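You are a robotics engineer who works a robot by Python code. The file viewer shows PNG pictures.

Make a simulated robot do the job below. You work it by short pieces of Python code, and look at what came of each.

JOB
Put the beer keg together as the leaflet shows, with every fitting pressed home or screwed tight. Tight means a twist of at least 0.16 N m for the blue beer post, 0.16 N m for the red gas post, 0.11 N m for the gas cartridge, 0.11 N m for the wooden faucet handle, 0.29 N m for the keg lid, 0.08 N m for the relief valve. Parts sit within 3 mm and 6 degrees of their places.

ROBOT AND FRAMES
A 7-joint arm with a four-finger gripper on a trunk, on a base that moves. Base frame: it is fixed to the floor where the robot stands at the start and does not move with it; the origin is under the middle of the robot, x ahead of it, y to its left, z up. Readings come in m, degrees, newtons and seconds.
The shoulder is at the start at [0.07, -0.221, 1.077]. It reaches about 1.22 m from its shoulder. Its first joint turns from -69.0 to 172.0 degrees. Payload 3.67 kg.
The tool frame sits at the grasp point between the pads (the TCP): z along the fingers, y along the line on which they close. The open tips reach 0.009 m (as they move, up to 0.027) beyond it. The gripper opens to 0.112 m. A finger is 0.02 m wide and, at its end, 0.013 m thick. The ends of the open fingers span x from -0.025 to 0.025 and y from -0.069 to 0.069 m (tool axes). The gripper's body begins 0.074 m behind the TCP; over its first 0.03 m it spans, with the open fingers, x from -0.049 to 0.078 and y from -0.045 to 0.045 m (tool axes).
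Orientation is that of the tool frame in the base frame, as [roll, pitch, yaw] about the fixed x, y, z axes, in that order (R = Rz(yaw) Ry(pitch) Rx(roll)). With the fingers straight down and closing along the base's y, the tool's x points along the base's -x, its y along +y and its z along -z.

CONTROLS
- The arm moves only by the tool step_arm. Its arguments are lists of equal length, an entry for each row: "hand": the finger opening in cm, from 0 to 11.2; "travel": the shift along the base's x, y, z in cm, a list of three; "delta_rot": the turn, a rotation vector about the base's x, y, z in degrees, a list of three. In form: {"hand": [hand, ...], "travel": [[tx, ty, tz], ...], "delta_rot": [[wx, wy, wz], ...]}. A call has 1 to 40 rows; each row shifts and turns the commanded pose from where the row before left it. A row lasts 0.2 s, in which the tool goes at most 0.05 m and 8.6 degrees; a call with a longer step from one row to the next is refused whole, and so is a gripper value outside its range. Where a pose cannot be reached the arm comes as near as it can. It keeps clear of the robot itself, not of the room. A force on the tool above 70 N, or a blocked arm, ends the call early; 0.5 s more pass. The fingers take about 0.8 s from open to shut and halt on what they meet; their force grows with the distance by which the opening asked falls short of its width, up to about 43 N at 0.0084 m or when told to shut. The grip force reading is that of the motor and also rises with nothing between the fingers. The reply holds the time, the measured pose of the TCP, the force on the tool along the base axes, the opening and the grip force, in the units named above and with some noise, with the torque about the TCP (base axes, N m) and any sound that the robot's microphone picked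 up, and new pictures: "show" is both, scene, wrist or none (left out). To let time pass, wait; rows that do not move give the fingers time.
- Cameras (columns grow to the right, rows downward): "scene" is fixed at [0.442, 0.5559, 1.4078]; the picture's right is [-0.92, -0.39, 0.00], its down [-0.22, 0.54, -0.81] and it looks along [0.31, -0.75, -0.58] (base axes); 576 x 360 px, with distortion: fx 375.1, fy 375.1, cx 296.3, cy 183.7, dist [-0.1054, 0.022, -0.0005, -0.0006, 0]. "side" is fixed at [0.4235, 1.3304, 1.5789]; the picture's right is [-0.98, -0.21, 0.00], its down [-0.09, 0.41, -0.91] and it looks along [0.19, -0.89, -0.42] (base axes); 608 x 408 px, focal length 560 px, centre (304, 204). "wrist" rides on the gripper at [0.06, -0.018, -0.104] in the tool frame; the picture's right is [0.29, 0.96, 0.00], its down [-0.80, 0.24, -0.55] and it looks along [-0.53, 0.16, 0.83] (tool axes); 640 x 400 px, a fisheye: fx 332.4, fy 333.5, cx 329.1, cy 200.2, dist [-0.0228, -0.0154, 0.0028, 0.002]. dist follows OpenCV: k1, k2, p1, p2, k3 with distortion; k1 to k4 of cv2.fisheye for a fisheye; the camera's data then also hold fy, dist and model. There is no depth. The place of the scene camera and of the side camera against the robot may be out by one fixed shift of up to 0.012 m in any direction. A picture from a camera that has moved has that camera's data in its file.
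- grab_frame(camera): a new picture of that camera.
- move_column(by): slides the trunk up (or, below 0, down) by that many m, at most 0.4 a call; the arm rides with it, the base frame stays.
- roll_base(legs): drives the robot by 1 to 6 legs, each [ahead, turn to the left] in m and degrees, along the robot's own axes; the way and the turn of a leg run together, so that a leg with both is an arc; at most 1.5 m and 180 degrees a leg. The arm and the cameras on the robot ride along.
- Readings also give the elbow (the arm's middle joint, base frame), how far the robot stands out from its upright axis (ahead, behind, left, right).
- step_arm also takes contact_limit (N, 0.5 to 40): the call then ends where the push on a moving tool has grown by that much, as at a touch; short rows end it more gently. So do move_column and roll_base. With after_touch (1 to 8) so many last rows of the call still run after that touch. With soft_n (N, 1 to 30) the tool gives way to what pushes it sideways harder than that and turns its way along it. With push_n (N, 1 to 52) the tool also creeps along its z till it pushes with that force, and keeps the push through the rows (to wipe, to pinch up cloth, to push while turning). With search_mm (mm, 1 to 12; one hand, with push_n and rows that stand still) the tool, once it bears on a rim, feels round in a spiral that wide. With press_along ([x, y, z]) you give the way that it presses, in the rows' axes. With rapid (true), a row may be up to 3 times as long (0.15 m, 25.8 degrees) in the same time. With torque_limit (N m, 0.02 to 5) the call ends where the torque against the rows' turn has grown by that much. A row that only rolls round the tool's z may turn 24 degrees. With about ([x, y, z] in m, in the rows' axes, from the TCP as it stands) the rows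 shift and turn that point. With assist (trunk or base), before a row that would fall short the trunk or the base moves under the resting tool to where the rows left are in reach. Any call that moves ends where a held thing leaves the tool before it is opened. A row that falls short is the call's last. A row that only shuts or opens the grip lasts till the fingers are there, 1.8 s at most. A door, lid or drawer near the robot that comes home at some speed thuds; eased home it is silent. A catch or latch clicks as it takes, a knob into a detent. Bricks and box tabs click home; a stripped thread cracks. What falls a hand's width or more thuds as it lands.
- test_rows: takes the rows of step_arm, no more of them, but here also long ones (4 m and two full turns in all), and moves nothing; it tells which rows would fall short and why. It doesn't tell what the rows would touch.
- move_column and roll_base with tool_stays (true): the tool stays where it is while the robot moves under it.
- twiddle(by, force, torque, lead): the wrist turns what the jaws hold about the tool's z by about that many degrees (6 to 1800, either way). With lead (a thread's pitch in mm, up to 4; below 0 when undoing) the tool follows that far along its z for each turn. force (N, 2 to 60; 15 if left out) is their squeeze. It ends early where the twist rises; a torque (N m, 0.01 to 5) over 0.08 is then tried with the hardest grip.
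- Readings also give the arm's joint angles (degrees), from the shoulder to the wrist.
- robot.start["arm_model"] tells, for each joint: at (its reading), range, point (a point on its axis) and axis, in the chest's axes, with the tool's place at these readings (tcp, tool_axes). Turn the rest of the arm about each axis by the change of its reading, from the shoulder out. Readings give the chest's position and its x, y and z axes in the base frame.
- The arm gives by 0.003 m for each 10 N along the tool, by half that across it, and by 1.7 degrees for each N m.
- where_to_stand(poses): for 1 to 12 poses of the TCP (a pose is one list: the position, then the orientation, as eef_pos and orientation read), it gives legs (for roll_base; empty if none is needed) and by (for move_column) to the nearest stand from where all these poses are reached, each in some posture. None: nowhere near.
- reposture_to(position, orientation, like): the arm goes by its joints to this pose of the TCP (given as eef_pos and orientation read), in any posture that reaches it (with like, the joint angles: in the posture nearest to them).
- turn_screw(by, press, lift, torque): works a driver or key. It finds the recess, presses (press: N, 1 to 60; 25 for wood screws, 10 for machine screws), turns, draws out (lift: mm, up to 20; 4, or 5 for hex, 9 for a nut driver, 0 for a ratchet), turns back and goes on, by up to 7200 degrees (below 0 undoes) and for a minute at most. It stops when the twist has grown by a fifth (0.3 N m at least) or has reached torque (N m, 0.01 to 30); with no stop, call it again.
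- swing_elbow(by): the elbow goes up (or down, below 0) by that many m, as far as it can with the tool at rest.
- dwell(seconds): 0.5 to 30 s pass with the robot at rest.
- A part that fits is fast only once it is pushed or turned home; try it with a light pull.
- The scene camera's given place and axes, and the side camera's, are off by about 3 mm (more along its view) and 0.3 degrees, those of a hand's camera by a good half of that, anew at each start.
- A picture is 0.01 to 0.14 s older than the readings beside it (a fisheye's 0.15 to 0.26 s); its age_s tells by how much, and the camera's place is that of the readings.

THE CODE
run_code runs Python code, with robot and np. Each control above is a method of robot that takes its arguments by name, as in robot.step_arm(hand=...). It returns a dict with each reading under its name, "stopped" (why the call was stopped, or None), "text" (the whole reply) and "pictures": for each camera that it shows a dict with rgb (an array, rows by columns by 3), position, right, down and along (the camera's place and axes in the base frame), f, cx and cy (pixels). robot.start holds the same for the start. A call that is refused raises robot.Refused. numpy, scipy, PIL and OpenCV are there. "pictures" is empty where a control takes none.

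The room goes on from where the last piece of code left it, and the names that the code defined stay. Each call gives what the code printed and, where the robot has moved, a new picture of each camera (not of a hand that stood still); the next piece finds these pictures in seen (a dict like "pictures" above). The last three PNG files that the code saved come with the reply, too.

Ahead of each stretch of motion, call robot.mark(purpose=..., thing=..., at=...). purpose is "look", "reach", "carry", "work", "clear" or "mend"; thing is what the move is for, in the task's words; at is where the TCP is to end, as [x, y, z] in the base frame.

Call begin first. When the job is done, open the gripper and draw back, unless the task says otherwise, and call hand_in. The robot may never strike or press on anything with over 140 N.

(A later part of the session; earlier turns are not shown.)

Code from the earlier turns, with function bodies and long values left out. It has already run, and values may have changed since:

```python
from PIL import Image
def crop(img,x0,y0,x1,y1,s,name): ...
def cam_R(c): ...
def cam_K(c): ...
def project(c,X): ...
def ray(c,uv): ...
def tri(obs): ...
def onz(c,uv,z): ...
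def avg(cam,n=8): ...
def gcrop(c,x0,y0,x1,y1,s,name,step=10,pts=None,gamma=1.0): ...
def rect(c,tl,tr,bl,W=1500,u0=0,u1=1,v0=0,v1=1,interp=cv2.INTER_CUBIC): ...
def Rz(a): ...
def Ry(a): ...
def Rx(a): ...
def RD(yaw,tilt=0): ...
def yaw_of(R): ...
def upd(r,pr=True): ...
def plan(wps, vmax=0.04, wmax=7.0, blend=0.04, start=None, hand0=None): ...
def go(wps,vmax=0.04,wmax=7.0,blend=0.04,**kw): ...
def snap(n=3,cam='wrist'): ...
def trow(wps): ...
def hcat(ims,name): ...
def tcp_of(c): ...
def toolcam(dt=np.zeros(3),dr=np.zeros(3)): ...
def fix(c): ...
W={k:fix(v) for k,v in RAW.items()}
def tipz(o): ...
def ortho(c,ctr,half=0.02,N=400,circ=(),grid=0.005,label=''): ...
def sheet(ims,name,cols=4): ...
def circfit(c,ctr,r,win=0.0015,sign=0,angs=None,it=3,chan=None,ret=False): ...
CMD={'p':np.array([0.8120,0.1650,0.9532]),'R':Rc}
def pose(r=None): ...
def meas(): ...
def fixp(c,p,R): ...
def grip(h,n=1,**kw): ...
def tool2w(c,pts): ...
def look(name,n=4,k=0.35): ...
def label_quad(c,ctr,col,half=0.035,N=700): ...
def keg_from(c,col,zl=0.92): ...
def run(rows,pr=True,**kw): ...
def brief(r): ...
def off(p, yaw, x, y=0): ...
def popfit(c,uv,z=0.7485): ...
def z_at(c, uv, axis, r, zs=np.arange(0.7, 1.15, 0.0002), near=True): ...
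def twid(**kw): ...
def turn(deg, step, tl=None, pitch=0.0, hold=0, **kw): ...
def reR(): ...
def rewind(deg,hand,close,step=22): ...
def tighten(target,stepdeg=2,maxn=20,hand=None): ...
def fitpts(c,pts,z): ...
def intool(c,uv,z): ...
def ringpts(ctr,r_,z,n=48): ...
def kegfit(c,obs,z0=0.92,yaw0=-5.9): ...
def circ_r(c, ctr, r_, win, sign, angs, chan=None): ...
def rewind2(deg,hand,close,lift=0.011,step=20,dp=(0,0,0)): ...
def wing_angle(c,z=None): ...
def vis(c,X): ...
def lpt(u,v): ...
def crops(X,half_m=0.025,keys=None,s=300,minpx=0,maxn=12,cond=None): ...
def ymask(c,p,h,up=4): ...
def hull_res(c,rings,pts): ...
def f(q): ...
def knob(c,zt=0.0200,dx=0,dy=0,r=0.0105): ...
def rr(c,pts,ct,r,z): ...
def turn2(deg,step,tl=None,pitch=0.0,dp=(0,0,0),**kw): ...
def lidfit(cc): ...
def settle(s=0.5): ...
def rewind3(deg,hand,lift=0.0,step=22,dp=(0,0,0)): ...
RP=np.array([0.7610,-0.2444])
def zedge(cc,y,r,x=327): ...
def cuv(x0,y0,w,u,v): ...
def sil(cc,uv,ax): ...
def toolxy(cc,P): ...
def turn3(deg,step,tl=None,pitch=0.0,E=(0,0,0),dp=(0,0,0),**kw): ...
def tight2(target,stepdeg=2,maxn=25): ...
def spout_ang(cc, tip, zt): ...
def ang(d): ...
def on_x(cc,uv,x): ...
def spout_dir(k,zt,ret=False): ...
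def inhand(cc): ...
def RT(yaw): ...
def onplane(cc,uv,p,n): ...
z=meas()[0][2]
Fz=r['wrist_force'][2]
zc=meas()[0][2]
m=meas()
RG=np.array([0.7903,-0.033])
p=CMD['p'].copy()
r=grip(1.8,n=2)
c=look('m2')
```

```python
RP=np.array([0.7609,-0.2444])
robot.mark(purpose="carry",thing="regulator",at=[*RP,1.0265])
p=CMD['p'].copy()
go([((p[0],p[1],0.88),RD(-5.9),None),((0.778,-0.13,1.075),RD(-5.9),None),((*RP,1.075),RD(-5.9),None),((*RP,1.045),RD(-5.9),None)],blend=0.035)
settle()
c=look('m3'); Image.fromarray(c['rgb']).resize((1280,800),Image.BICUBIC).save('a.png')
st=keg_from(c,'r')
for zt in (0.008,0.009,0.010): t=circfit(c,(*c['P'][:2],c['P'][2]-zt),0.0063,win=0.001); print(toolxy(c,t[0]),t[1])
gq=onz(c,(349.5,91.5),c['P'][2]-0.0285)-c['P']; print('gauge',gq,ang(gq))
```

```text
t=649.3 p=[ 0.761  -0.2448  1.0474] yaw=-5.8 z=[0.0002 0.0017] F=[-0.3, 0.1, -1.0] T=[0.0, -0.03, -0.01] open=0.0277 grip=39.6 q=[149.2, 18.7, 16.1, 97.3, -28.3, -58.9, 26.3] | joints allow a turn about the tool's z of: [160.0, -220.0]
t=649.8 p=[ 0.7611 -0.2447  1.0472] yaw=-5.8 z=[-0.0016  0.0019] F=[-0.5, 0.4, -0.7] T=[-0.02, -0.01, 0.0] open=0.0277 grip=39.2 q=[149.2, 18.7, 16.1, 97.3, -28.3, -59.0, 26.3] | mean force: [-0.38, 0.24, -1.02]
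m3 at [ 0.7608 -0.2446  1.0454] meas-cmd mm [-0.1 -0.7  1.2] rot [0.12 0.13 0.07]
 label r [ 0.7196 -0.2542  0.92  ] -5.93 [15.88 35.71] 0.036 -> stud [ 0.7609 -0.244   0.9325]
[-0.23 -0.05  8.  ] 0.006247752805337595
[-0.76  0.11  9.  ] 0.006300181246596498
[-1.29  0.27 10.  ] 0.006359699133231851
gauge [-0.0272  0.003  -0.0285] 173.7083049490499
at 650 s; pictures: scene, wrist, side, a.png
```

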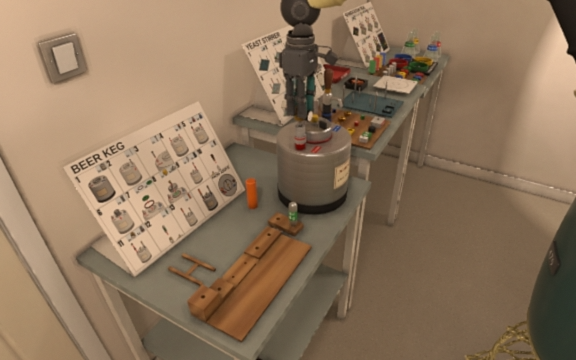

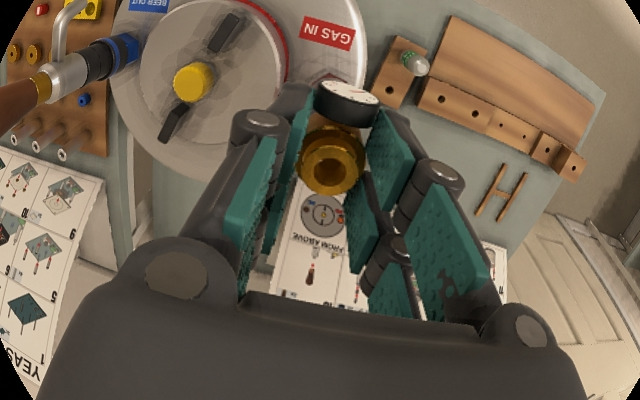

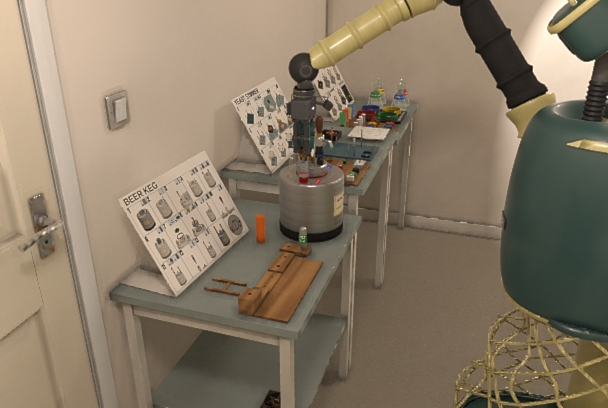

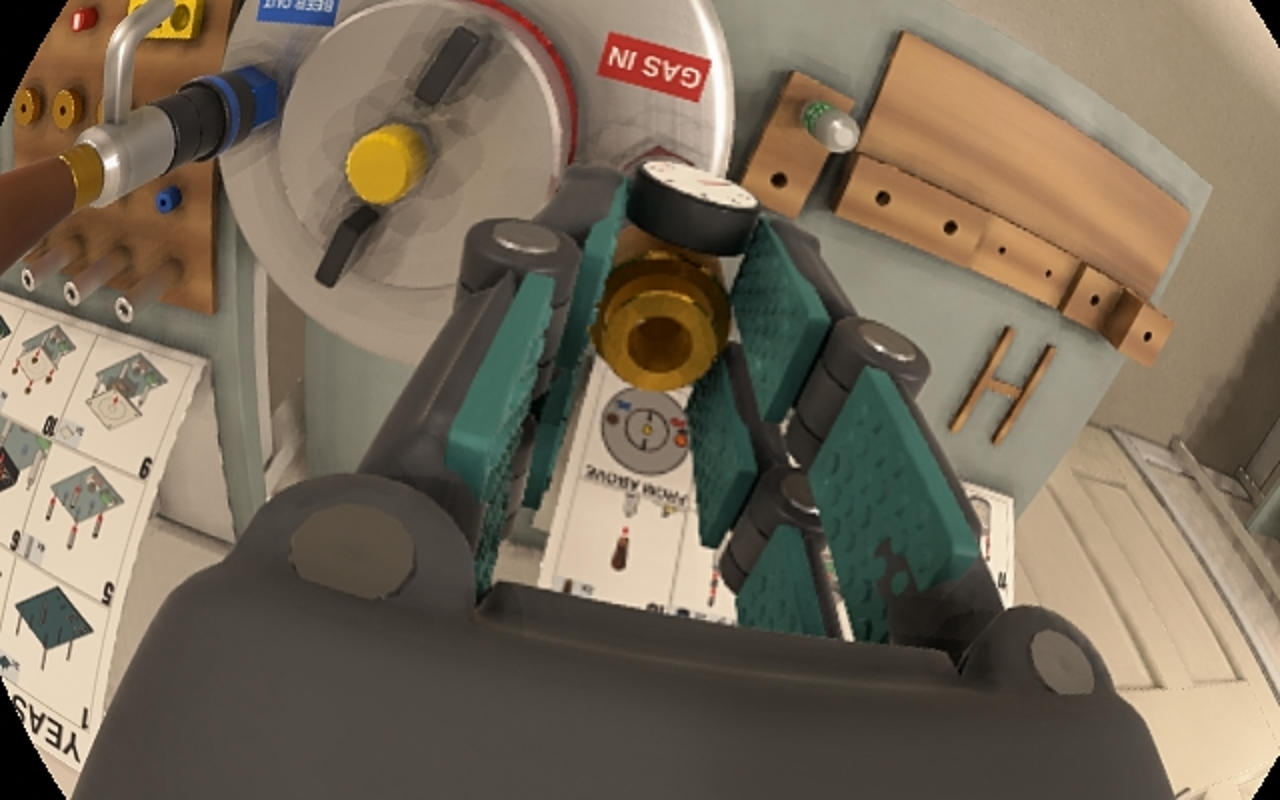

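```python
sc=avg('scene',4); sd=avg('side',4)
hcat([Image.fromarray(sc['rgb']),Image.fromarray(sd['rgb'])],'/tmp/a.png')
Image.fromarray(W['m3']['rgb']).save('/tmp/b.png')
import glob,os
print(sorted(glob.glob('/tmp/*.png'),key=os.path.getmtime)[:40])
```

```text
['/tmp/a.png', '/tmp/b.png']
at 650 s; pictures: a.png, b.png
```

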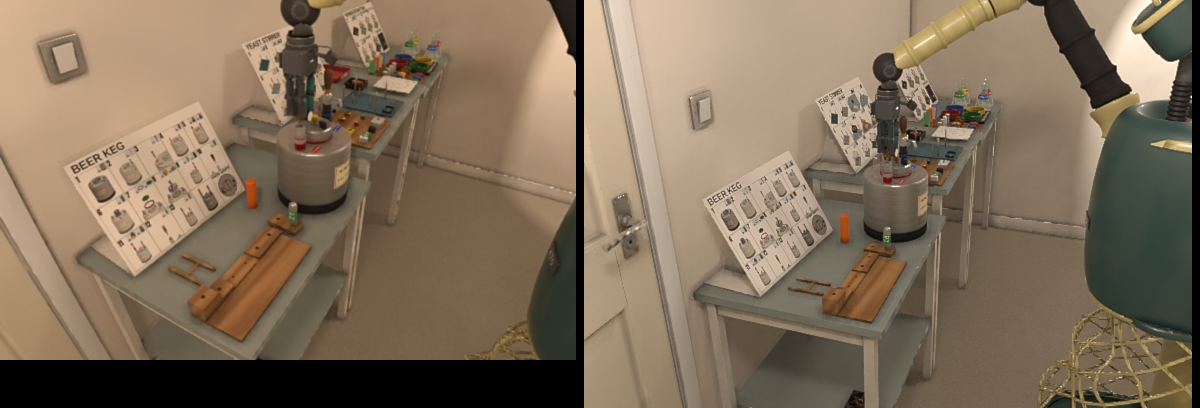

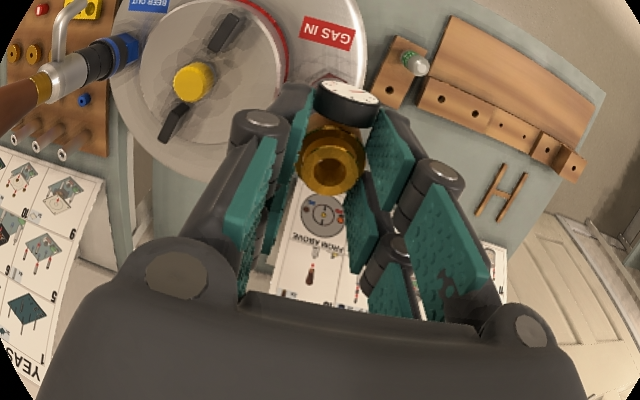

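```python
r=go([((0.7607,-0.2441,1.018),RD(-5.9),None)],vmax=0.004,contact_limit=6)
print(r['text'])
```

```text
t=651.9 p=[ 0.7603 -0.246   1.0265] yaw=-5.8 z=[-0. -0.] F=[0.3, -1.5, 0.8] T=[-0.09, -0.04, -0.02] open=0.0277 grip=39.0 q=[148.1, 18.3, 15.5, 98.1, -28.5, -56.9, 26.5] | joints allow a turn about the tool's z of: [160.0, -220.0] | heard: snap | stopped in row 8: the force on the tool changed by as much as was asked; the commanded pose now lies on the row's line, as far along as the tool got
  rebased [ 0.7607 -0.2443  1.0259] meas [ 0.7601 -0.2452  1.0259]
time: 651.9
eef_pos: [0.7603, -0.246, 1.0265]
orientation: [-180.0, 0.0, 174.2]
wrist_force: [0.3, -1.5, 0.8]
torque: [-0.09, -0.04, -0.02]
opening: 0.0277
grip_force: 39.0
joint angles: [148.1, 18.3, 15.5, 98.1, -28.5, -56.9, 26.5]
elbow: [0.3627, -0.3769, 1.4846]
joints allow a turn about the tool's z of: [160.0, -220.0]
trunk travel left (down, up): [-0.528, 0.312]
robot x, y, heading: [0.0045, -0.0016, -0.0]
stands out: [0.825, 0.28, 0.3, 0.46]
chest position: [0.0001, -0.0011, 1.0807]
chest axes: [[1.0, 0.0, 0.0], [0.0, 1.0, 0.0004], [0.0, -0.0004, 1.0]]
heard: snap
stopped in row 8: the force on the tool changed by as much as was asked; the commanded pose now lies on the row's line, as far along as the tool got
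at 652 s; pictures: scene, wrist, side
```

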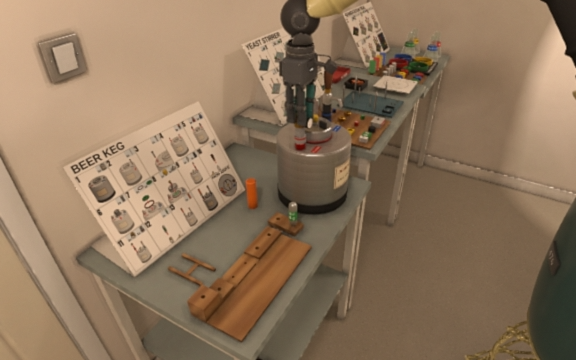

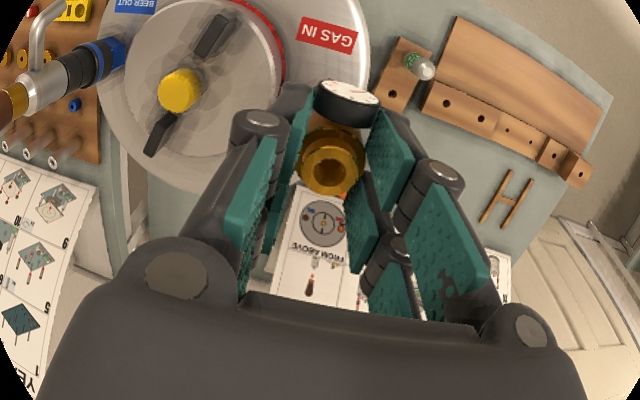

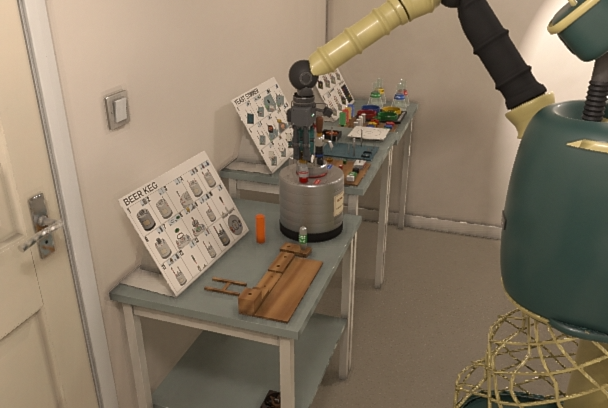

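```python
robot.mark(purpose="work",thing="regulator",at=[0.7607,-0.2443,1.026])
r=run({'hand':[1.8]*6,'travel':[[0,0,-0.25]]*3+[[0,0,0]]*3,'delta_rot':[[0,0,0]]*6})
look('m4')
r=run({'hand':[1.8]*7,'travel':[[0,0,0.35],[0,0,0.35],[0,0,0.15],[0,0,0.1]]+[[0,0,0]]*3,'delta_rot':[[0,0,0]]*7})
look('m5')
```

```text
t=653.2 p=[ 0.7602 -0.2456  1.0264] yaw=-5.8 z=[ 0.0012 -0.0054] F=[-1.3, -3.8, 16.8] T=[-0.22, 0.05, -0.03] open=0.0277 grip=38.5 q=[148.0, 18.1, 15.4, 98.0, -28.5, -56.8, 26.6] | mean force: [-1.21, -3.64, 16.35] | joints allow a turn about the tool's z of: [160.0, -220.0]
m4 at [ 0.7606 -0.2443  1.0212] meas-cmd mm [-0.5 -0.1  7.8] rot [-0.27 -0.01  0.08]
t=654.7 p=[ 0.7604 -0.2458  1.0265] yaw=-5.8 z=[-0.0036 -0.0014] F=[-0.3, -1.3, -7.2] T=[-0.13, -0.03, 0.0] open=0.0277 grip=39.6 q=[148.2, 18.2, 15.4, 98.1, -28.3, -56.9, 26.4] | mean force: [-0.17, -1.6, -6.43] | joints allow a turn about the tool's z of: [160.0, -220.0]
m5 at [ 0.7605 -0.2448  1.029 ] meas-cmd mm [-0.1 -1.5 -4.9] rot [-0.12  0.23  0.1 ]
at 655 s; pictures: scene, wrist, side
```

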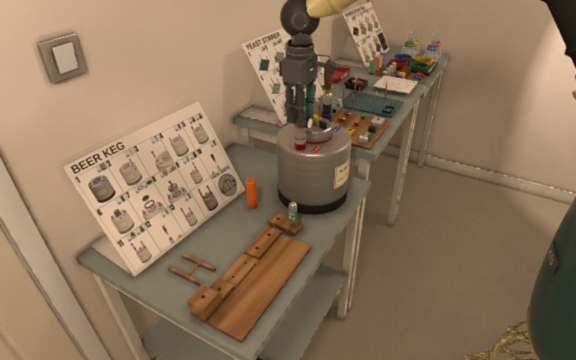

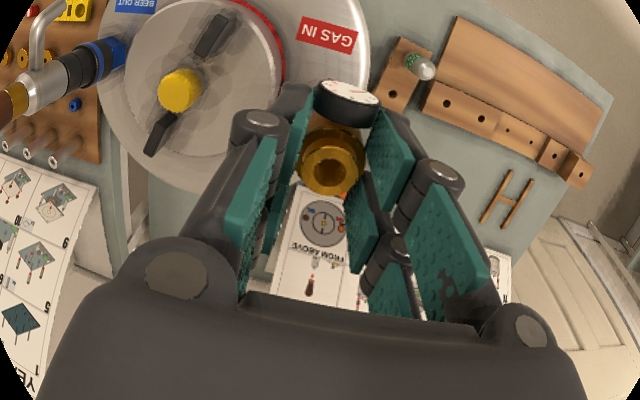

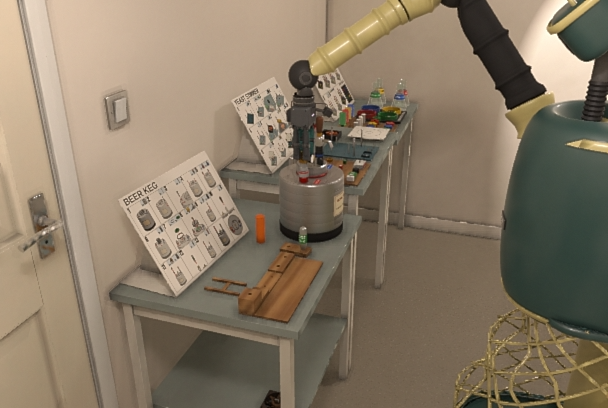

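```python
ims=crops((0.741,-0.147,0.78),0.06,maxn=16)
sheet(ims,'/tmp/a.png')
ims=crops((0.891,-0.198,0.77),0.065,maxn=12)
sheet(ims,'/tmp/b.png')
```

```text
at 655 s; pictures: a.png, b.png
```

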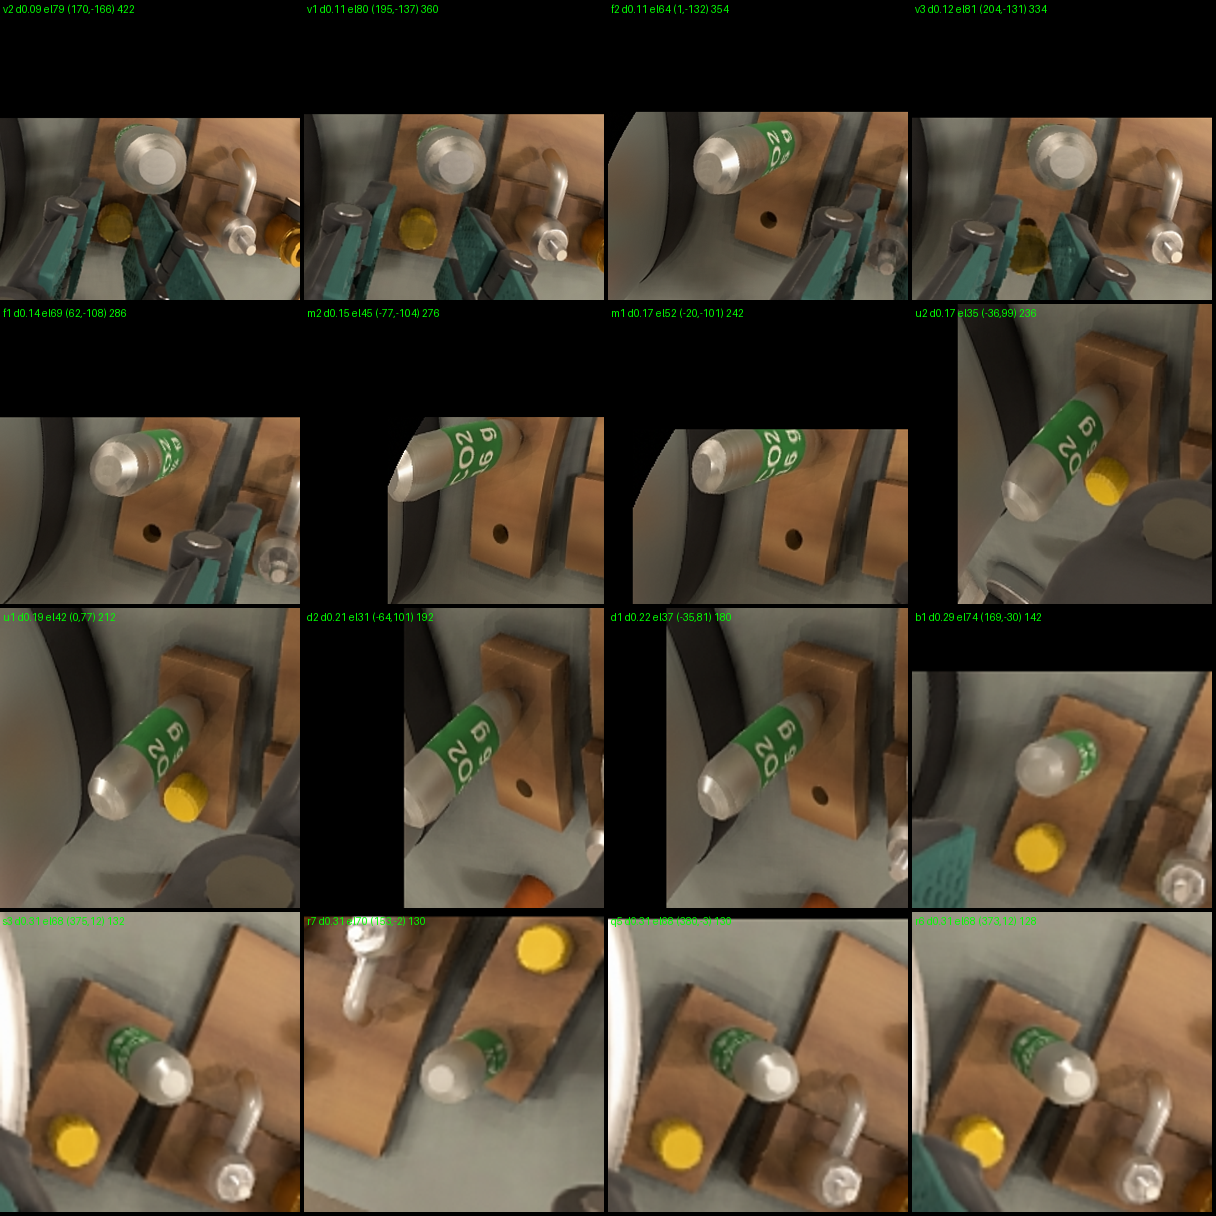

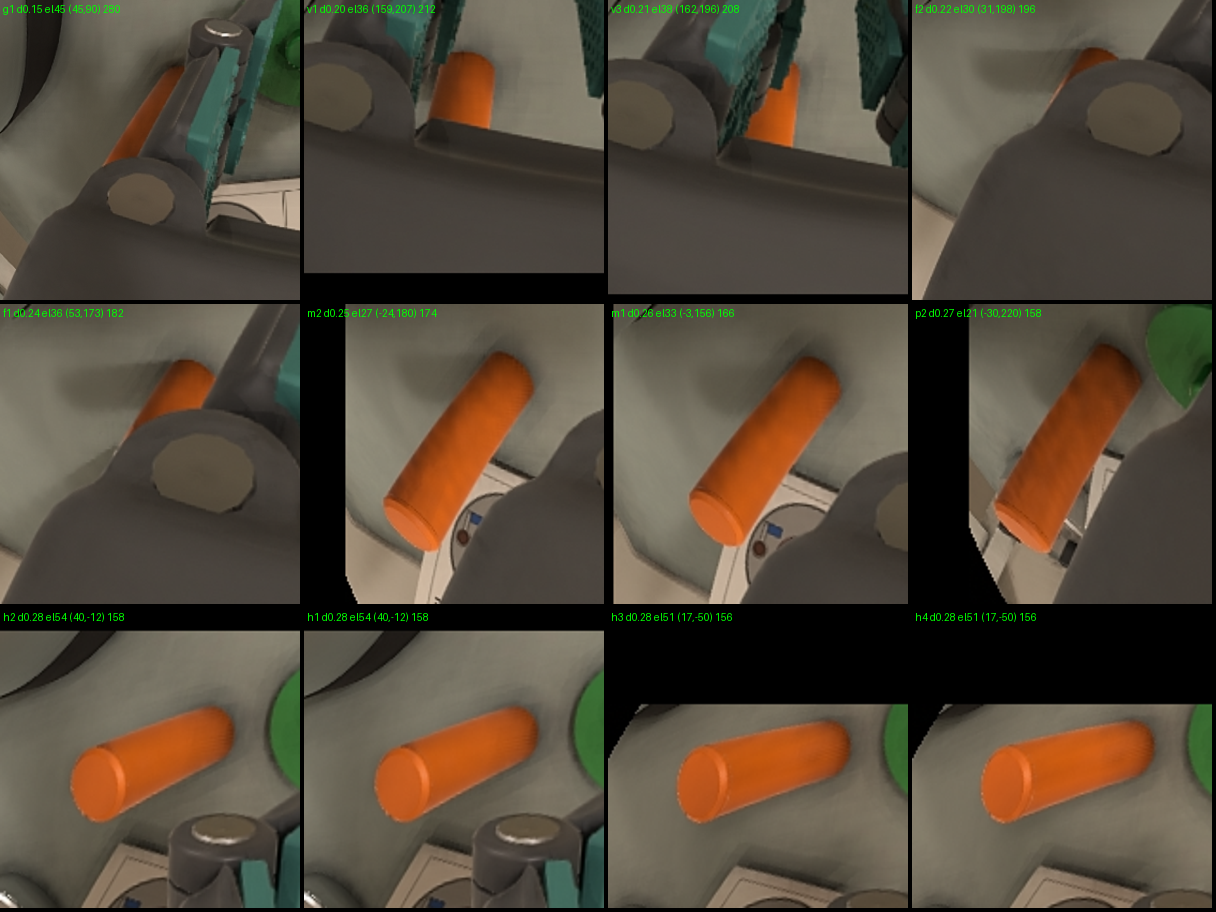

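```python
obs={'v2':(390.3,64.2),'v1':(374.5,60.5),'f2':(119.7,63.4),'v3':(375,49),'f1':(168.3,47.8),'m1':(57.7,29.2),'u1':(75.1,212.2),'d1':(28.7,195.1)}
X,res=tri([(W[k],np.array(v)) for k,v in obs.items()]); print(X,res)
for k in ['v1','v2','v3','f1','f2']:
    print(k,circfit(W[k],X,0.0055,0.001))
ims=[ortho(W[k],X,0.016,300,circ=(0.0055,0.011),label=k) for k in ['v1','v2','v3','f1','f2','m1','u1','d1']]
sheet(ims,'/tmp/a.png')
hcat([gcrop(W['u1'],50,100,170,240,5,None),gcrop(W['d1'],10,100,110,220,5,None)],'/tmp/b.png')
hcat([gcrop(W['m1'],30,0,170,80,5,None),gcrop(W['f2'],90,0,240,110,4,None)],'/tmp/c.png')
```

```text
[ 0.7414 -0.1502  0.8076] [array([-3.9, -1. ]), array([ 2.2, -3.9]), array([6. , 0.7]), array([-3. , -2.3]), array([ 0.3, -1.4]), array([0. , 2.6]), array([0.7, 0.8]), array([-2. ,  1.6])]
v1 (array([ 0.742 , -0.1499,  0.8076]), np.float64(0.006157200061847688), 0.2319214684151122, 68)
v2 (array([ 0.7424, -0.1492,  0.8076]), np.float64(0.005288928024391586), 0.04372374323028793, 72)
v3 (array([ 0.742 , -0.1489,  0.8076]), np.float64(0.005258320202681855), 0.030725784589405274, 62)
f1 (array([ 0.7412, -0.1516,  0.8076]), np.float64(0.006616176413211986), 0.22894298947643762, 64)
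f2 (array([ 0.7419, -0.1511,  0.8076]), np.float64(0.006065379781075671), 0.2422104379131793, 64)
at 655 s; pictures: a.png, b.png, c.png
```

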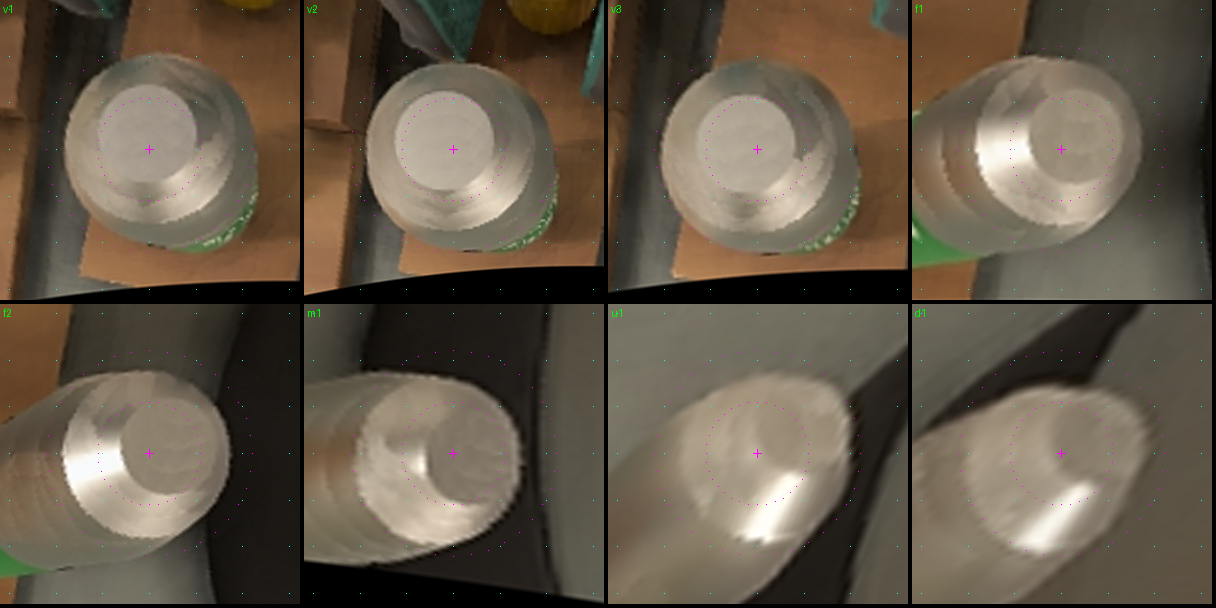

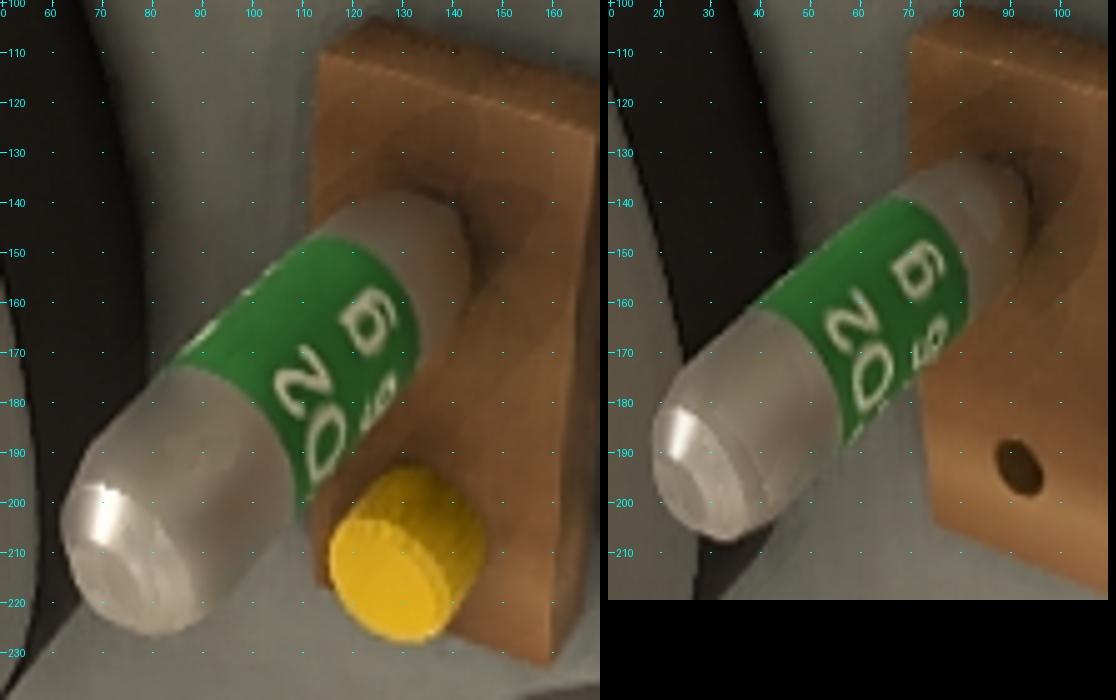

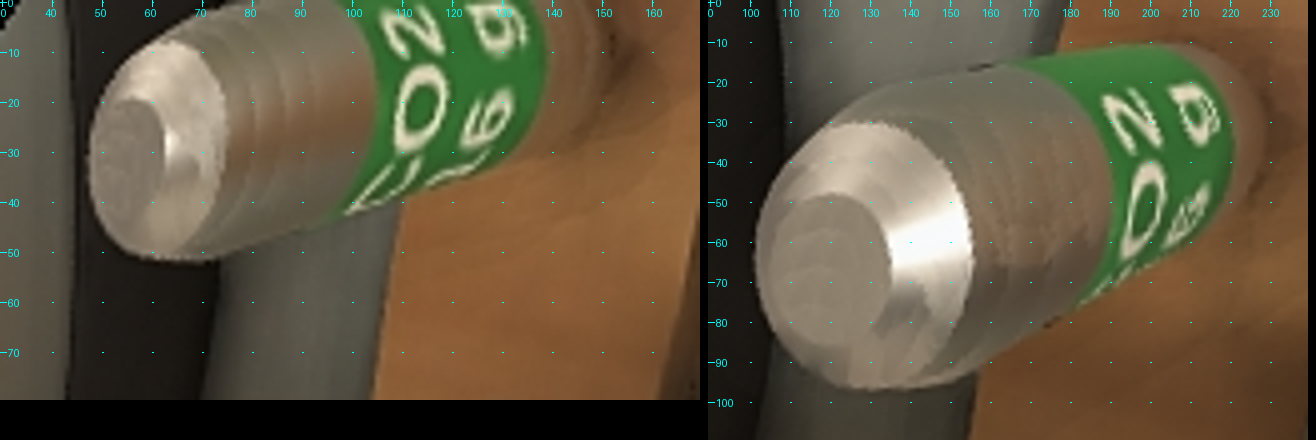

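```python
off={'v1':(1.7,.3),'v2':(1.0,.9),'v3':(.7,1.3),'f1':(1.4,-1.4),'f2':(.8,-2.1),'m1':(-.5,-2.0),'u1':(2.3,-3.4),'d1':(1.6,-3.0)}
CT,res=tri([(W[k],project(W[k],X+np.r_[np.array(v)/1000,0])[0]) for k,v in off.items()]); print(CT,res)
for k in ['v1','v2','v3','f1','f2']:
    print(k,circfit(W[k],CT,0.005,0.0008))
ax=CT[:2]
for uv in [(62,204),(66,193),(75,183),(85,172),(100,158),(114,145),(122,139),(130,137),(143,152),(132,175),(110,200),(100,213),(90,223)]:
    print('u1',uv,sil(W['u1'],np.array(uv),ax))
for uv in [(120,25),(135,19),(160,15),(185,11),(200,10),(140,96),(160,88),(185,76),(210,60)]:
    print('f2',uv,sil(W['f2'],np.array(uv),ax))
# sleeve
so={'m1':(-3+(717-608)*166/300,156+(519-304)*166/300),'m2':(-24+(410-304)*174/300,180+(528-304)*174/300),'h2':(40+94*158/300,-12+(785-608)*158/300),'h3':(17+(699-608)*156/300,-50+(785-608)*156/300)}
SL,res=tri([(W[k],np.array(v)-0.5) for k,v in so.items()]); print(SL,res)
ks=[k for k,c in W.items() if 25<project(c,SL)[0][0]<615 and 15<project(c,SL)[0][1]<330]
print([(k,round(np.linalg.norm(SL-W[k]['position']),2)) for k in ks])
ims=[ortho(W[k],SL,0.02,300,circ=(0.011,0.013),label=k) for k in ['m1','m2','h1','h2','h3','h4','d1','d2']]
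sheet(ims,'/tmp/a.png')
```

```text
[ 0.7416 -0.1501  0.8102] [array([ 1.2, -4.1]), array([-1.2, -1.6]), array([-2.9, -0.7]), array([ 0.7, -2. ]), array([1.4, 0.2]), array([-0.9,  2.5]), array([1.1, 0.9]), array([-0.2,  1.3])]
v1 (array([ 0.7427, -0.1503,  0.8102]), np.float64(0.005074206890230548), 0.031980628207885047, 59)
v2 (array([ 0.7419, -0.1497,  0.8102]), np.float64(0.005078989781792661), 0.03795007214918303, 70)
v3 (array([ 0.7417, -0.1493,  0.8102]), np.float64(0.005104506341597691), 0.0372136372246137, 63)
f1 (array([ 0.7424, -0.1503,  0.8102]), np.float64(0.0049464140334065316), 0.04216682979480812, 69)
f2 (array([ 0.7416, -0.1504,  0.8102]), np.float64(0.00501050263597695), 0.04170006767640743, 68)
u1 (62, 204) (np.float64(0.8108), np.float64(8.6))
u1 (66, 193) (np.float64(0.8046), np.float64(11.0))
u1 (75, 183) (np.float64(0.7958), np.float64(11.3))
u1 (85, 172) (np.float64(0.7854), np.float64(11.7))
u1 (100, 158) (np.float64(0.7696), np.float64(11.6))
u1 (114, 145) (np.float64(0.7532), np.float64(11.8))
u1 (122, 139) (np.float64(0.7438), np.float64(11.3))
u1 (130, 137) (np.float64(0.7359), np.float64(8.8))
u1 (143, 152) (np.float64(0.7347), np.float64(4.6))
u1 (132, 175) (np.float64(0.7576), np.float64(9.6))
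u1 (110, 200) (np.float64(0.7845), np.float64(9.4))
u1 (100, 213) (np.float64(0.796), np.float64(9.6))
u1 (90, 223) (np.float64(0.8054), np.float64(8.8))
f2 (120, 25) (np.float64(0.809), np.float64(10.9))
f2 (135, 19) (np.float64(0.8017), np.float64(11.7))
f2 (160, 15) (np.float64(0.7866), np.float64(11.5))
f2 (185, 11) (np.float64(0.7671), np.float64(11.7))
f2 (200, 10) (np.float64(0.7517), np.float64(11.4))
f2 (140, 96) (np.float64(0.8082), np.float64(9.4))
f2 (160, 88) (np.float64(0.7977), np.float64(10.5))
f2 (185, 76) (np.float64(0.7803), np.float64(11.4))
f2 (210, 60) (np.float64(0.7535), np.float64(10.8))
[ 0.8927 -0.2     0.8071] [array([-1.3,  1.5]), array([ 0.8, -1.8]), array([0.9, 1.9]), array([-0.4, -1.8])]
[('keg1', np.float64(0.45)), ('b1', np.float64(0.34)), ('t4', np.float64(0.57)), ('t5', np.float64(0.55)), ('t6', np.float64(0.41)), ('t7', np.float64(0.41)), ('t8', np.float64(0.42)), ('s2', np.float64(0.38)), ('s3', np.float64(0.33)), ('s4', np.float64(0.35)), ('p1', np.float64(0.27)), ('p3', np.float64(0.43)), ('p4', np.float64(0.4)), ('p5', np.float64(0.4)), ('p6', np.float64(0.39)), ('p7', np.float64(0.42)), ('q3', np.float64(0.36)), ('q4', np.float64(0.33)), ('q5', np.float64(0.32)), ('q6', np.float64(0.35)), ('r3', np.float64(0.37)), ('r4', np.float64(0.35)), ('r5', np.float64(0.33)), ('r6', np.float64(0.33)), ('r8', np.float64(0.32)), ('r9', np.float64(0.35)), ('u3', np.float64(0.44)), ('u4', np.float64(0.42)), ('u5', np.float64(0.41)), ('u6', np.float64(0.41)), ('u7', np.float64(0.4)), ('h1', np.float64(0.25)), ('h2', np.float64(0.25)), ('h3', np.float64(0.25)), ('h4', np.float64(0.25)), ('h5', np.float64(0.25)), ('h6', np.float64(0.25)), ('h7', np.float64(0.26)), ('h8', np.float64(0.47)), ('h9', np.float64(0.36)), ('h10', np.float64(0.39)), ('g1',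 np.float64(0.13)), ('g2', np.float64(0.38)), ('g3', np.float64(0.36)), ('g4', np.float64(0.36)), ('g5', np.float64(0.35)), ('g6', np.float64(0.38)), ('l4', np.float64(0.37)), ('l5', np.float64(0.36)), ('l6', np.float64(0.35)), ('l9', np.float64(0.34)), ('l10', np.float64(0.31)), ('v8', np.float64(0.37)), ('v11', np.float64(0.39)), ('v12', np.float64(0.39)), ('v13', np.float64(0.39)), ('v14', np.float64(0.39)), ('v16', np.float64(0.36)), ('v18', np.float64(0.38)), ('d1', np.float64(0.34)), ('d3', np.float64(0.44)), ('d4', np.float64(0.42)), ('d5', np.float64(0.42)), ('f1', np.float64(0.22)), ('f3', np.float64(0.46)), ('f4', np.float64(0.44)), ('f5', np.float64(0.44)), ('f6', np.float64(0.44)), ('k9', np.float64(0.47)), ('k10', np.float64(0.47)), ('k11', np.float64(0.46)), ('k12', np.float64(0.46)), ('k15', np.float64(0.46)), ('k16', np.float64(0.44)), ('k17', np.float64(0.45)), ('k18', np.float64(0.44)), ('k19', np.float64(0.49)), ('kt0', np.float64(0.48)), ('k20', np.float64(0.5)), ('k21', np.float64(0.48)), ('k22', np.float64(0.48)), ('k23', np.float64(0.47)), ('k24', np.float64(0.48)), ('k25', np.float64(0.48)), ('k26', np.float64(0.43)), ('k27', np.float64(0.41)), ('k28', np.float64(0.5)), ('k29', np.float64(0.5)), ('k30', np.float64(0.49)), ('k31', np.float64(0.44)), ('e2', np.float64(0.38)), ('e3', np.float64(0.35)), ('m1', np.float64(0.25)), ('m2', np.float64(0.24)), ('m3', np.float64(0.4)), ('m4', np.float64(0.38)), ('m5', np.float64(0.38))]
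at 655 s; pictures: a.png
```

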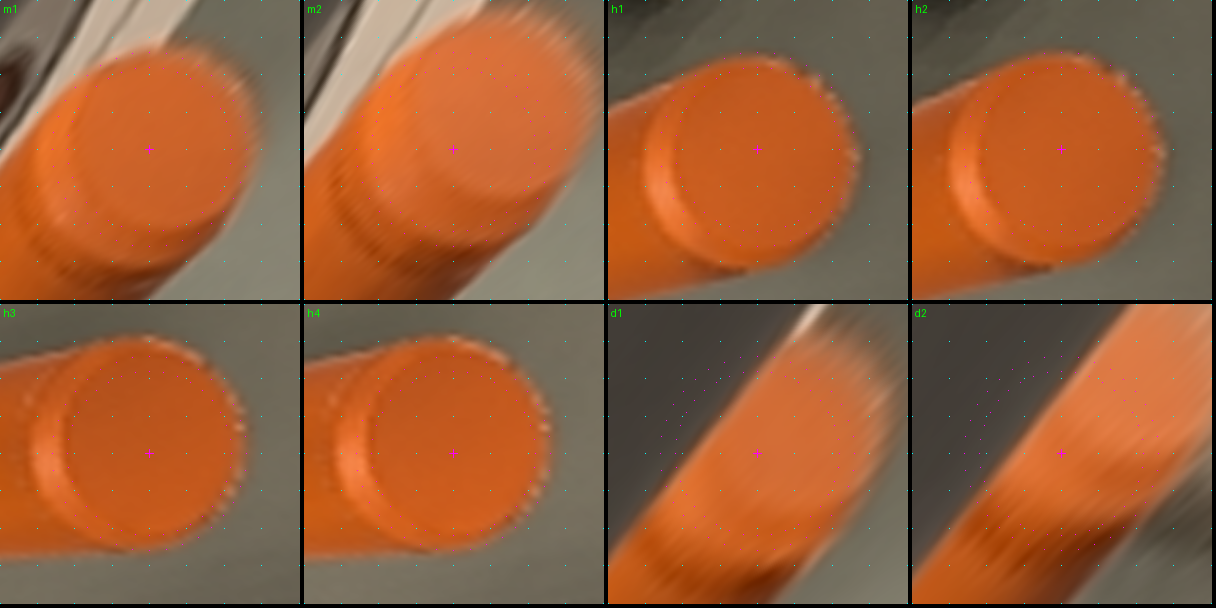

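```python
print(keg_from(W['m5'],'r'))
robot.mark(purpose="clear",thing="regulator",at=[0.7605,-0.2448,1.056])
r=run({'hand':[1.8,3.9],'travel':[[0,0,-0.25],[0,0,0]],'delta_rot':[[0,0,0]]*2})
r=go([((0.7605,-0.2448,1.058),RD(-5.9),None)],vmax=0.02)
settle(); look('n1')
Image.fromarray(W['n1']['rgb']).save('/tmp/a.png')
```

```text
label r [ 0.7191 -0.2547  0.92  ] -5.95 [16.14 36.24] 0.043 -> stud [ 0.7604 -0.2445  0.9325]
[ 0.7604 -0.2445  0.9325]
t=655.6 p=[ 0.7607 -0.2431  1.0266] yaw=-5.8 z=[-0.0019 -0.0016] F=[-0.7, 0.5, 0.3] T=[-0.02, -0.01, 0.02] open=0.0388 grip=0.0 q=[148.1, 18.1, 15.4, 98.0, -28.3, -56.8, 26.4] | joints allow a turn about the tool's z of: [160.0, -220.0]
t=656.8 p=[ 0.7609 -0.2417  1.0568] yaw=-5.8 z=[-0.0019 -0.0016] F=[0.1, 0.7, 0.0] T=[0.0, 0.0, 0.05] open=0.0388 grip=0.0 q=[149.8, 18.0, 15.7, 96.7, -27.2, -59.8, 25.6] | joints allow a turn about the tool's z of: [160.0, -220.0]
t=657.3 p=[ 0.761  -0.2419  1.0564] yaw=-5.8 z=[-0.0036 -0.0014] F=[0.9, 0.2, -0.4] T=[0.01, -0.03, 0.01] open=0.0388 grip=0.0 q=[149.8, 18.0, 15.7, 96.7, -27.2, -59.8, 25.6] | mean force: [-0.15, 0.17, 0.12]
n1 at [ 0.7609 -0.244   1.0574] meas-cmd mm [ 1.2  2.4 -1.8] rot [-0.04  0.22  0.11]
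at 657 s; pictures: scene, wrist, side, a.png
```

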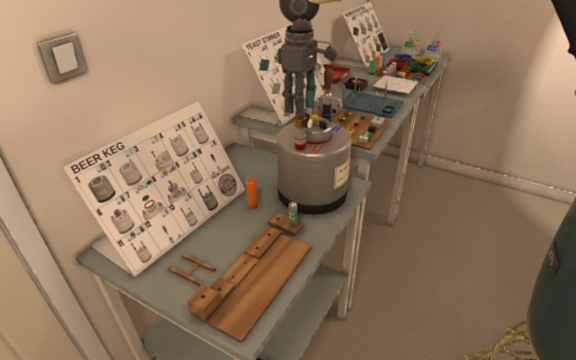

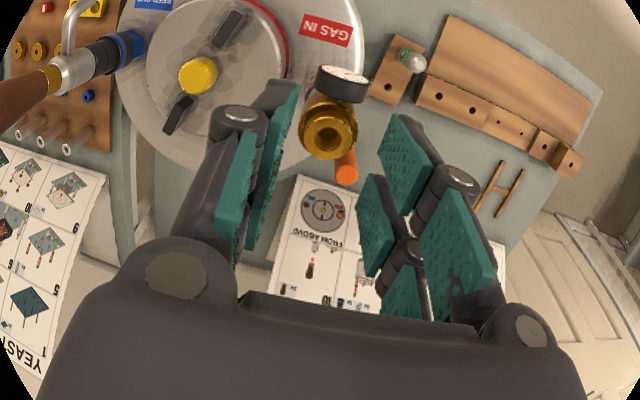

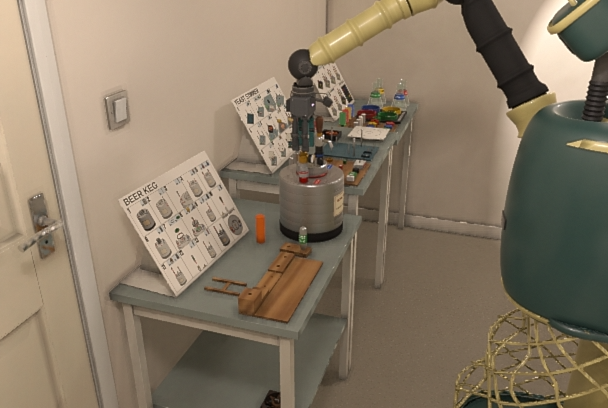

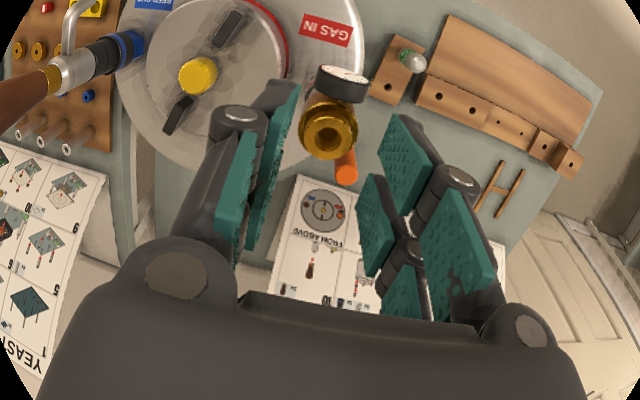

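```python
c=W['n1']; print(keg_from(c,'r'))
for z in (1.016,1.0175,1.019):
    print(z,circfit(c,(0.7609,-0.2444,z),0.011,0.0012),circfit(c,(0.7609,-0.2444,z),0.0063,0.001))
hcat([gcrop(c,290,55,380,190,6,None),ortho(c,(0.7609,-0.2444,1.0175),0.035,560,circ=(0.0063,0.011))],'/tmp/a.png')
```

```text
label r [ 0.7184 -0.2549  0.92  ] -6.04 [16.05 35.98] 0.057 -> stud [ 0.7598 -0.2447  0.9325]
[ 0.7598 -0.2447  0.9325]
1.016 (array([ 0.7614, -0.2449,  1.016 ]), np.float64(0.01135118379167847), 0.18625825800449788, 71) (array([ 0.7619, -0.2448,  1.016 ]), np.float64(0.0062871263661634725), 0.13921871673201833, 72)
1.0175 (array([ 0.7607, -0.245 ,  1.0175]), np.float64(0.011235773429651989), 0.18966230990969182, 71) (array([ 0.7613, -0.2449,  1.0175]), np.float64(0.00622540770322822), 0.1276701383469635, 72)
1.019 (array([ 0.7601, -0.2452,  1.019 ]), np.float64(0.011113949046227605), 0.19763675083861107, 71) (array([ 0.7606, -0.245 ,  1.019 ]), np.float64(0.006157406315527048), 0.14390146481683658, 72)
at 657 s; pictures: a.png
```

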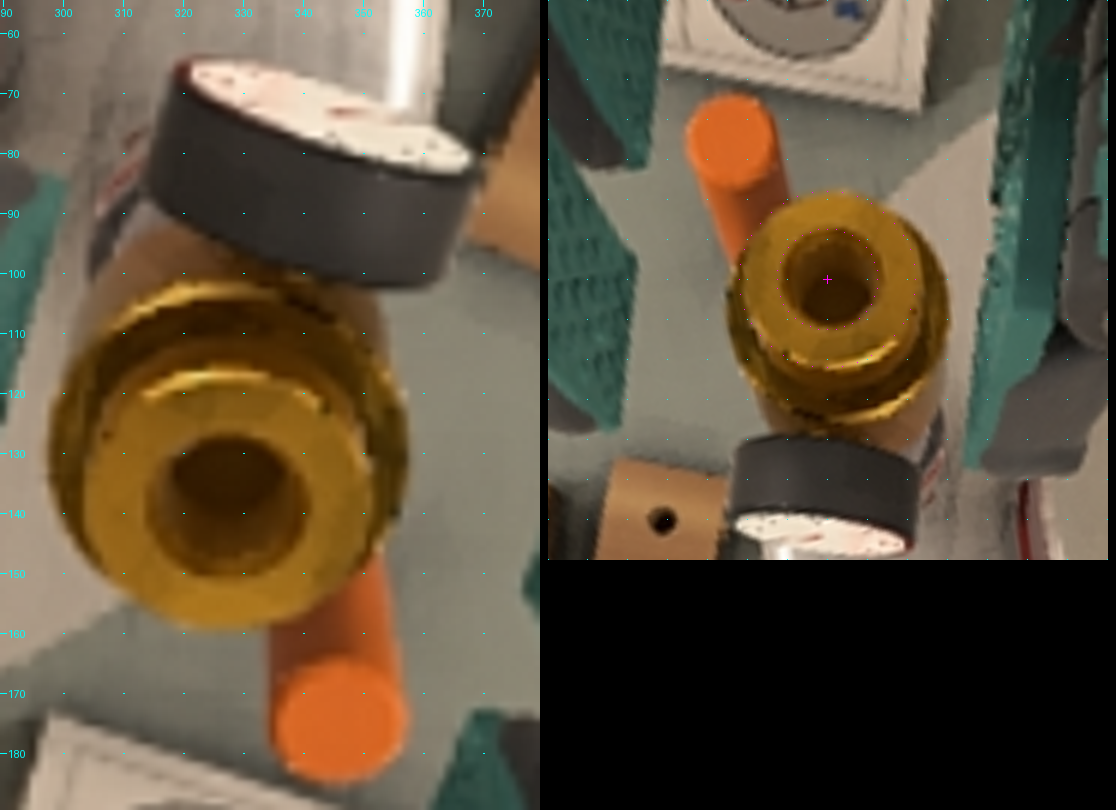

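```python
robot.mark(purpose="reach",thing="gas cartridge",at=[0.742,-0.150,0.796])
r=go([((0.742,-0.150,1.057),RD(-7),None),((0.742,-0.150,0.85),RD(-7),None)],vmax=0.04,blend=0.03)
settle(); c=look('n2')
f=circfit(c,(0.742,-0.150,0.8102),0.005,0.0012); print(f,toolxy(c,f[0]))
hcat([Image.fromarray(c['rgb']),ortho(c,(0.742,-0.150,0.8102),0.016,400,circ=(0.005,0.011))],'/tmp/a.png')
```

```text
t=659.7 p=[ 0.7425 -0.151   0.8496] yaw=-6.8 z=[-0.0017  0.0002] F=[0.0, -0.2, -0.6] T=[-0.02, 0.01, -0.01] open=0.0388 grip=0.0 q=[136.3, 8.5, 15.7, 103.6, -28.0, -38.2, 35.4] | joints allow a turn about the tool's z of: [130.0, -230.0]
t=660.2 p=[ 0.7424 -0.1512  0.8501] yaw=-6.8 z=[-0.0017  0.0002] F=[0.8, 0.0, -0.2] T=[0.01, 0.04, 0.0] open=0.0388 grip=0.0 q=[136.3, 8.6, 15.7, 103.7, -28.0, -38.2, 35.4] | mean force: [0.03, -0.24, 0.14]
n2 at [ 0.7421 -0.1504  0.8496] meas-cmd mm [ 0.1 -1.  -1.1] rot [0.04 0.13 0.17]
(array([ 0.7423, -0.1502,  0.8102]), np.float64(0.004997415402697891), 0.12018004261898008, 72) [-0.25  0.2  39.42]
at 660 s; pictures: scene, wrist, side, a.png
```

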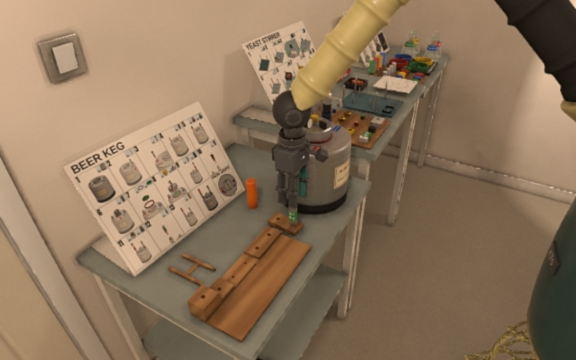

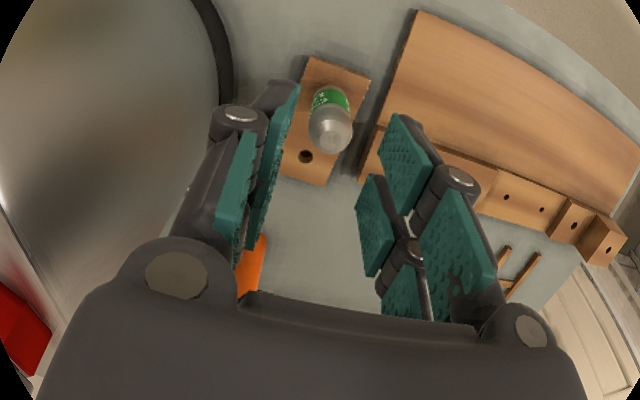

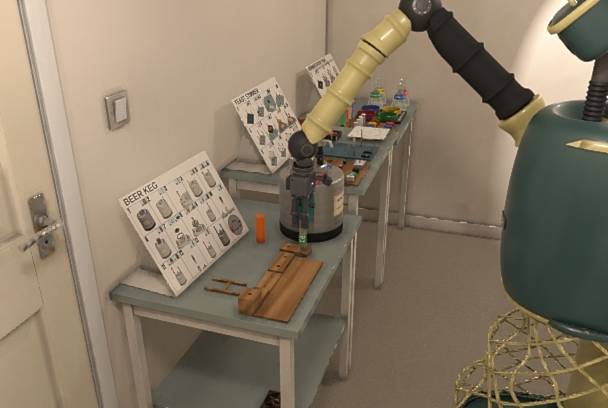

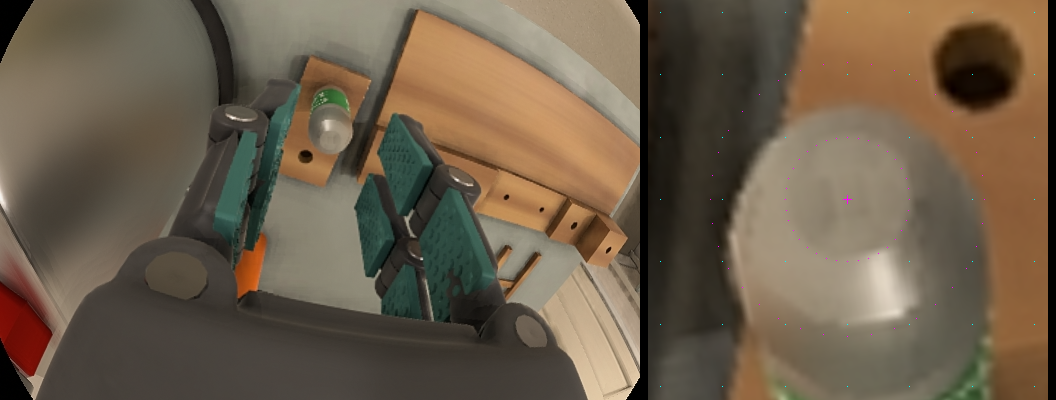

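```python
r=go([((0.7422,-0.1503,0.797),RD(-7),3.0)],vmax=0.025)
r=grip(1.1)
settle(); c=look('n3')
f=circfit(c,(0.742,-0.150,0.8102),0.005,0.0012); print(f,toolxy(c,f[0]))
hcat([Image.fromarray(c['rgb']),ortho(c,(0.742,-0.150,0.8102),0.016,400,circ=(0.005,0.011))],'/tmp/a.png')
```

```text
t=661.2 p=[ 0.7421 -0.1515  0.7979] yaw=-6.9 z=[-0.0035  0.0004] F=[0.3, 0.1, -0.3] T=[-0.01, 0.02, 0.0] open=0.0296 grip=0.1 q=[132.0, 7.6, 14.8, 103.2, -29.4, -34.2, 36.4] | joints allow a turn about the tool's z of: [150.0, -230.0]
t=662.1 p=[ 0.7419 -0.1514  0.7977] yaw=-6.9 z=[-0.0035  0.0004] F=[-0.6, 0.3, 1.5] T=[-0.06, 0.0, -0.01] open=0.0185 grip=30.3 q=[132.0, 7.6, 14.8, 103.2, -29.4, -34.2, 36.5] | mean force: [0.17, -0.04, 0.3] | joints allow a turn about the tool's z of: [150.0, -230.0]
t=662.6 p=[ 0.7419 -0.1513  0.7977] yaw=-6.9 z=[-0.0035  0.0004] F=[0.5, -0.3, 0.8] T=[0.01, 0.02, 0.01] open=0.0185 grip=29.6 q=[132.0, 7.6, 14.8, 103.2, -29.4, -34.2, 36.5] | mean force: [-0.09, -0.3, 0.87]
n3 at [ 0.7424 -0.1506  0.7972] meas-cmd mm [ 0.5 -0.9  0.5] rot [0.04 0.22 0.11]
(array([ 0.7429, -0.1506,  0.8102]), np.float64(0.005853555172464556), 0.29989828408941416, 71) [ -0.54   0.13 -13.02]
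at 663 s; pictures: scene, wrist, side, a.png
```

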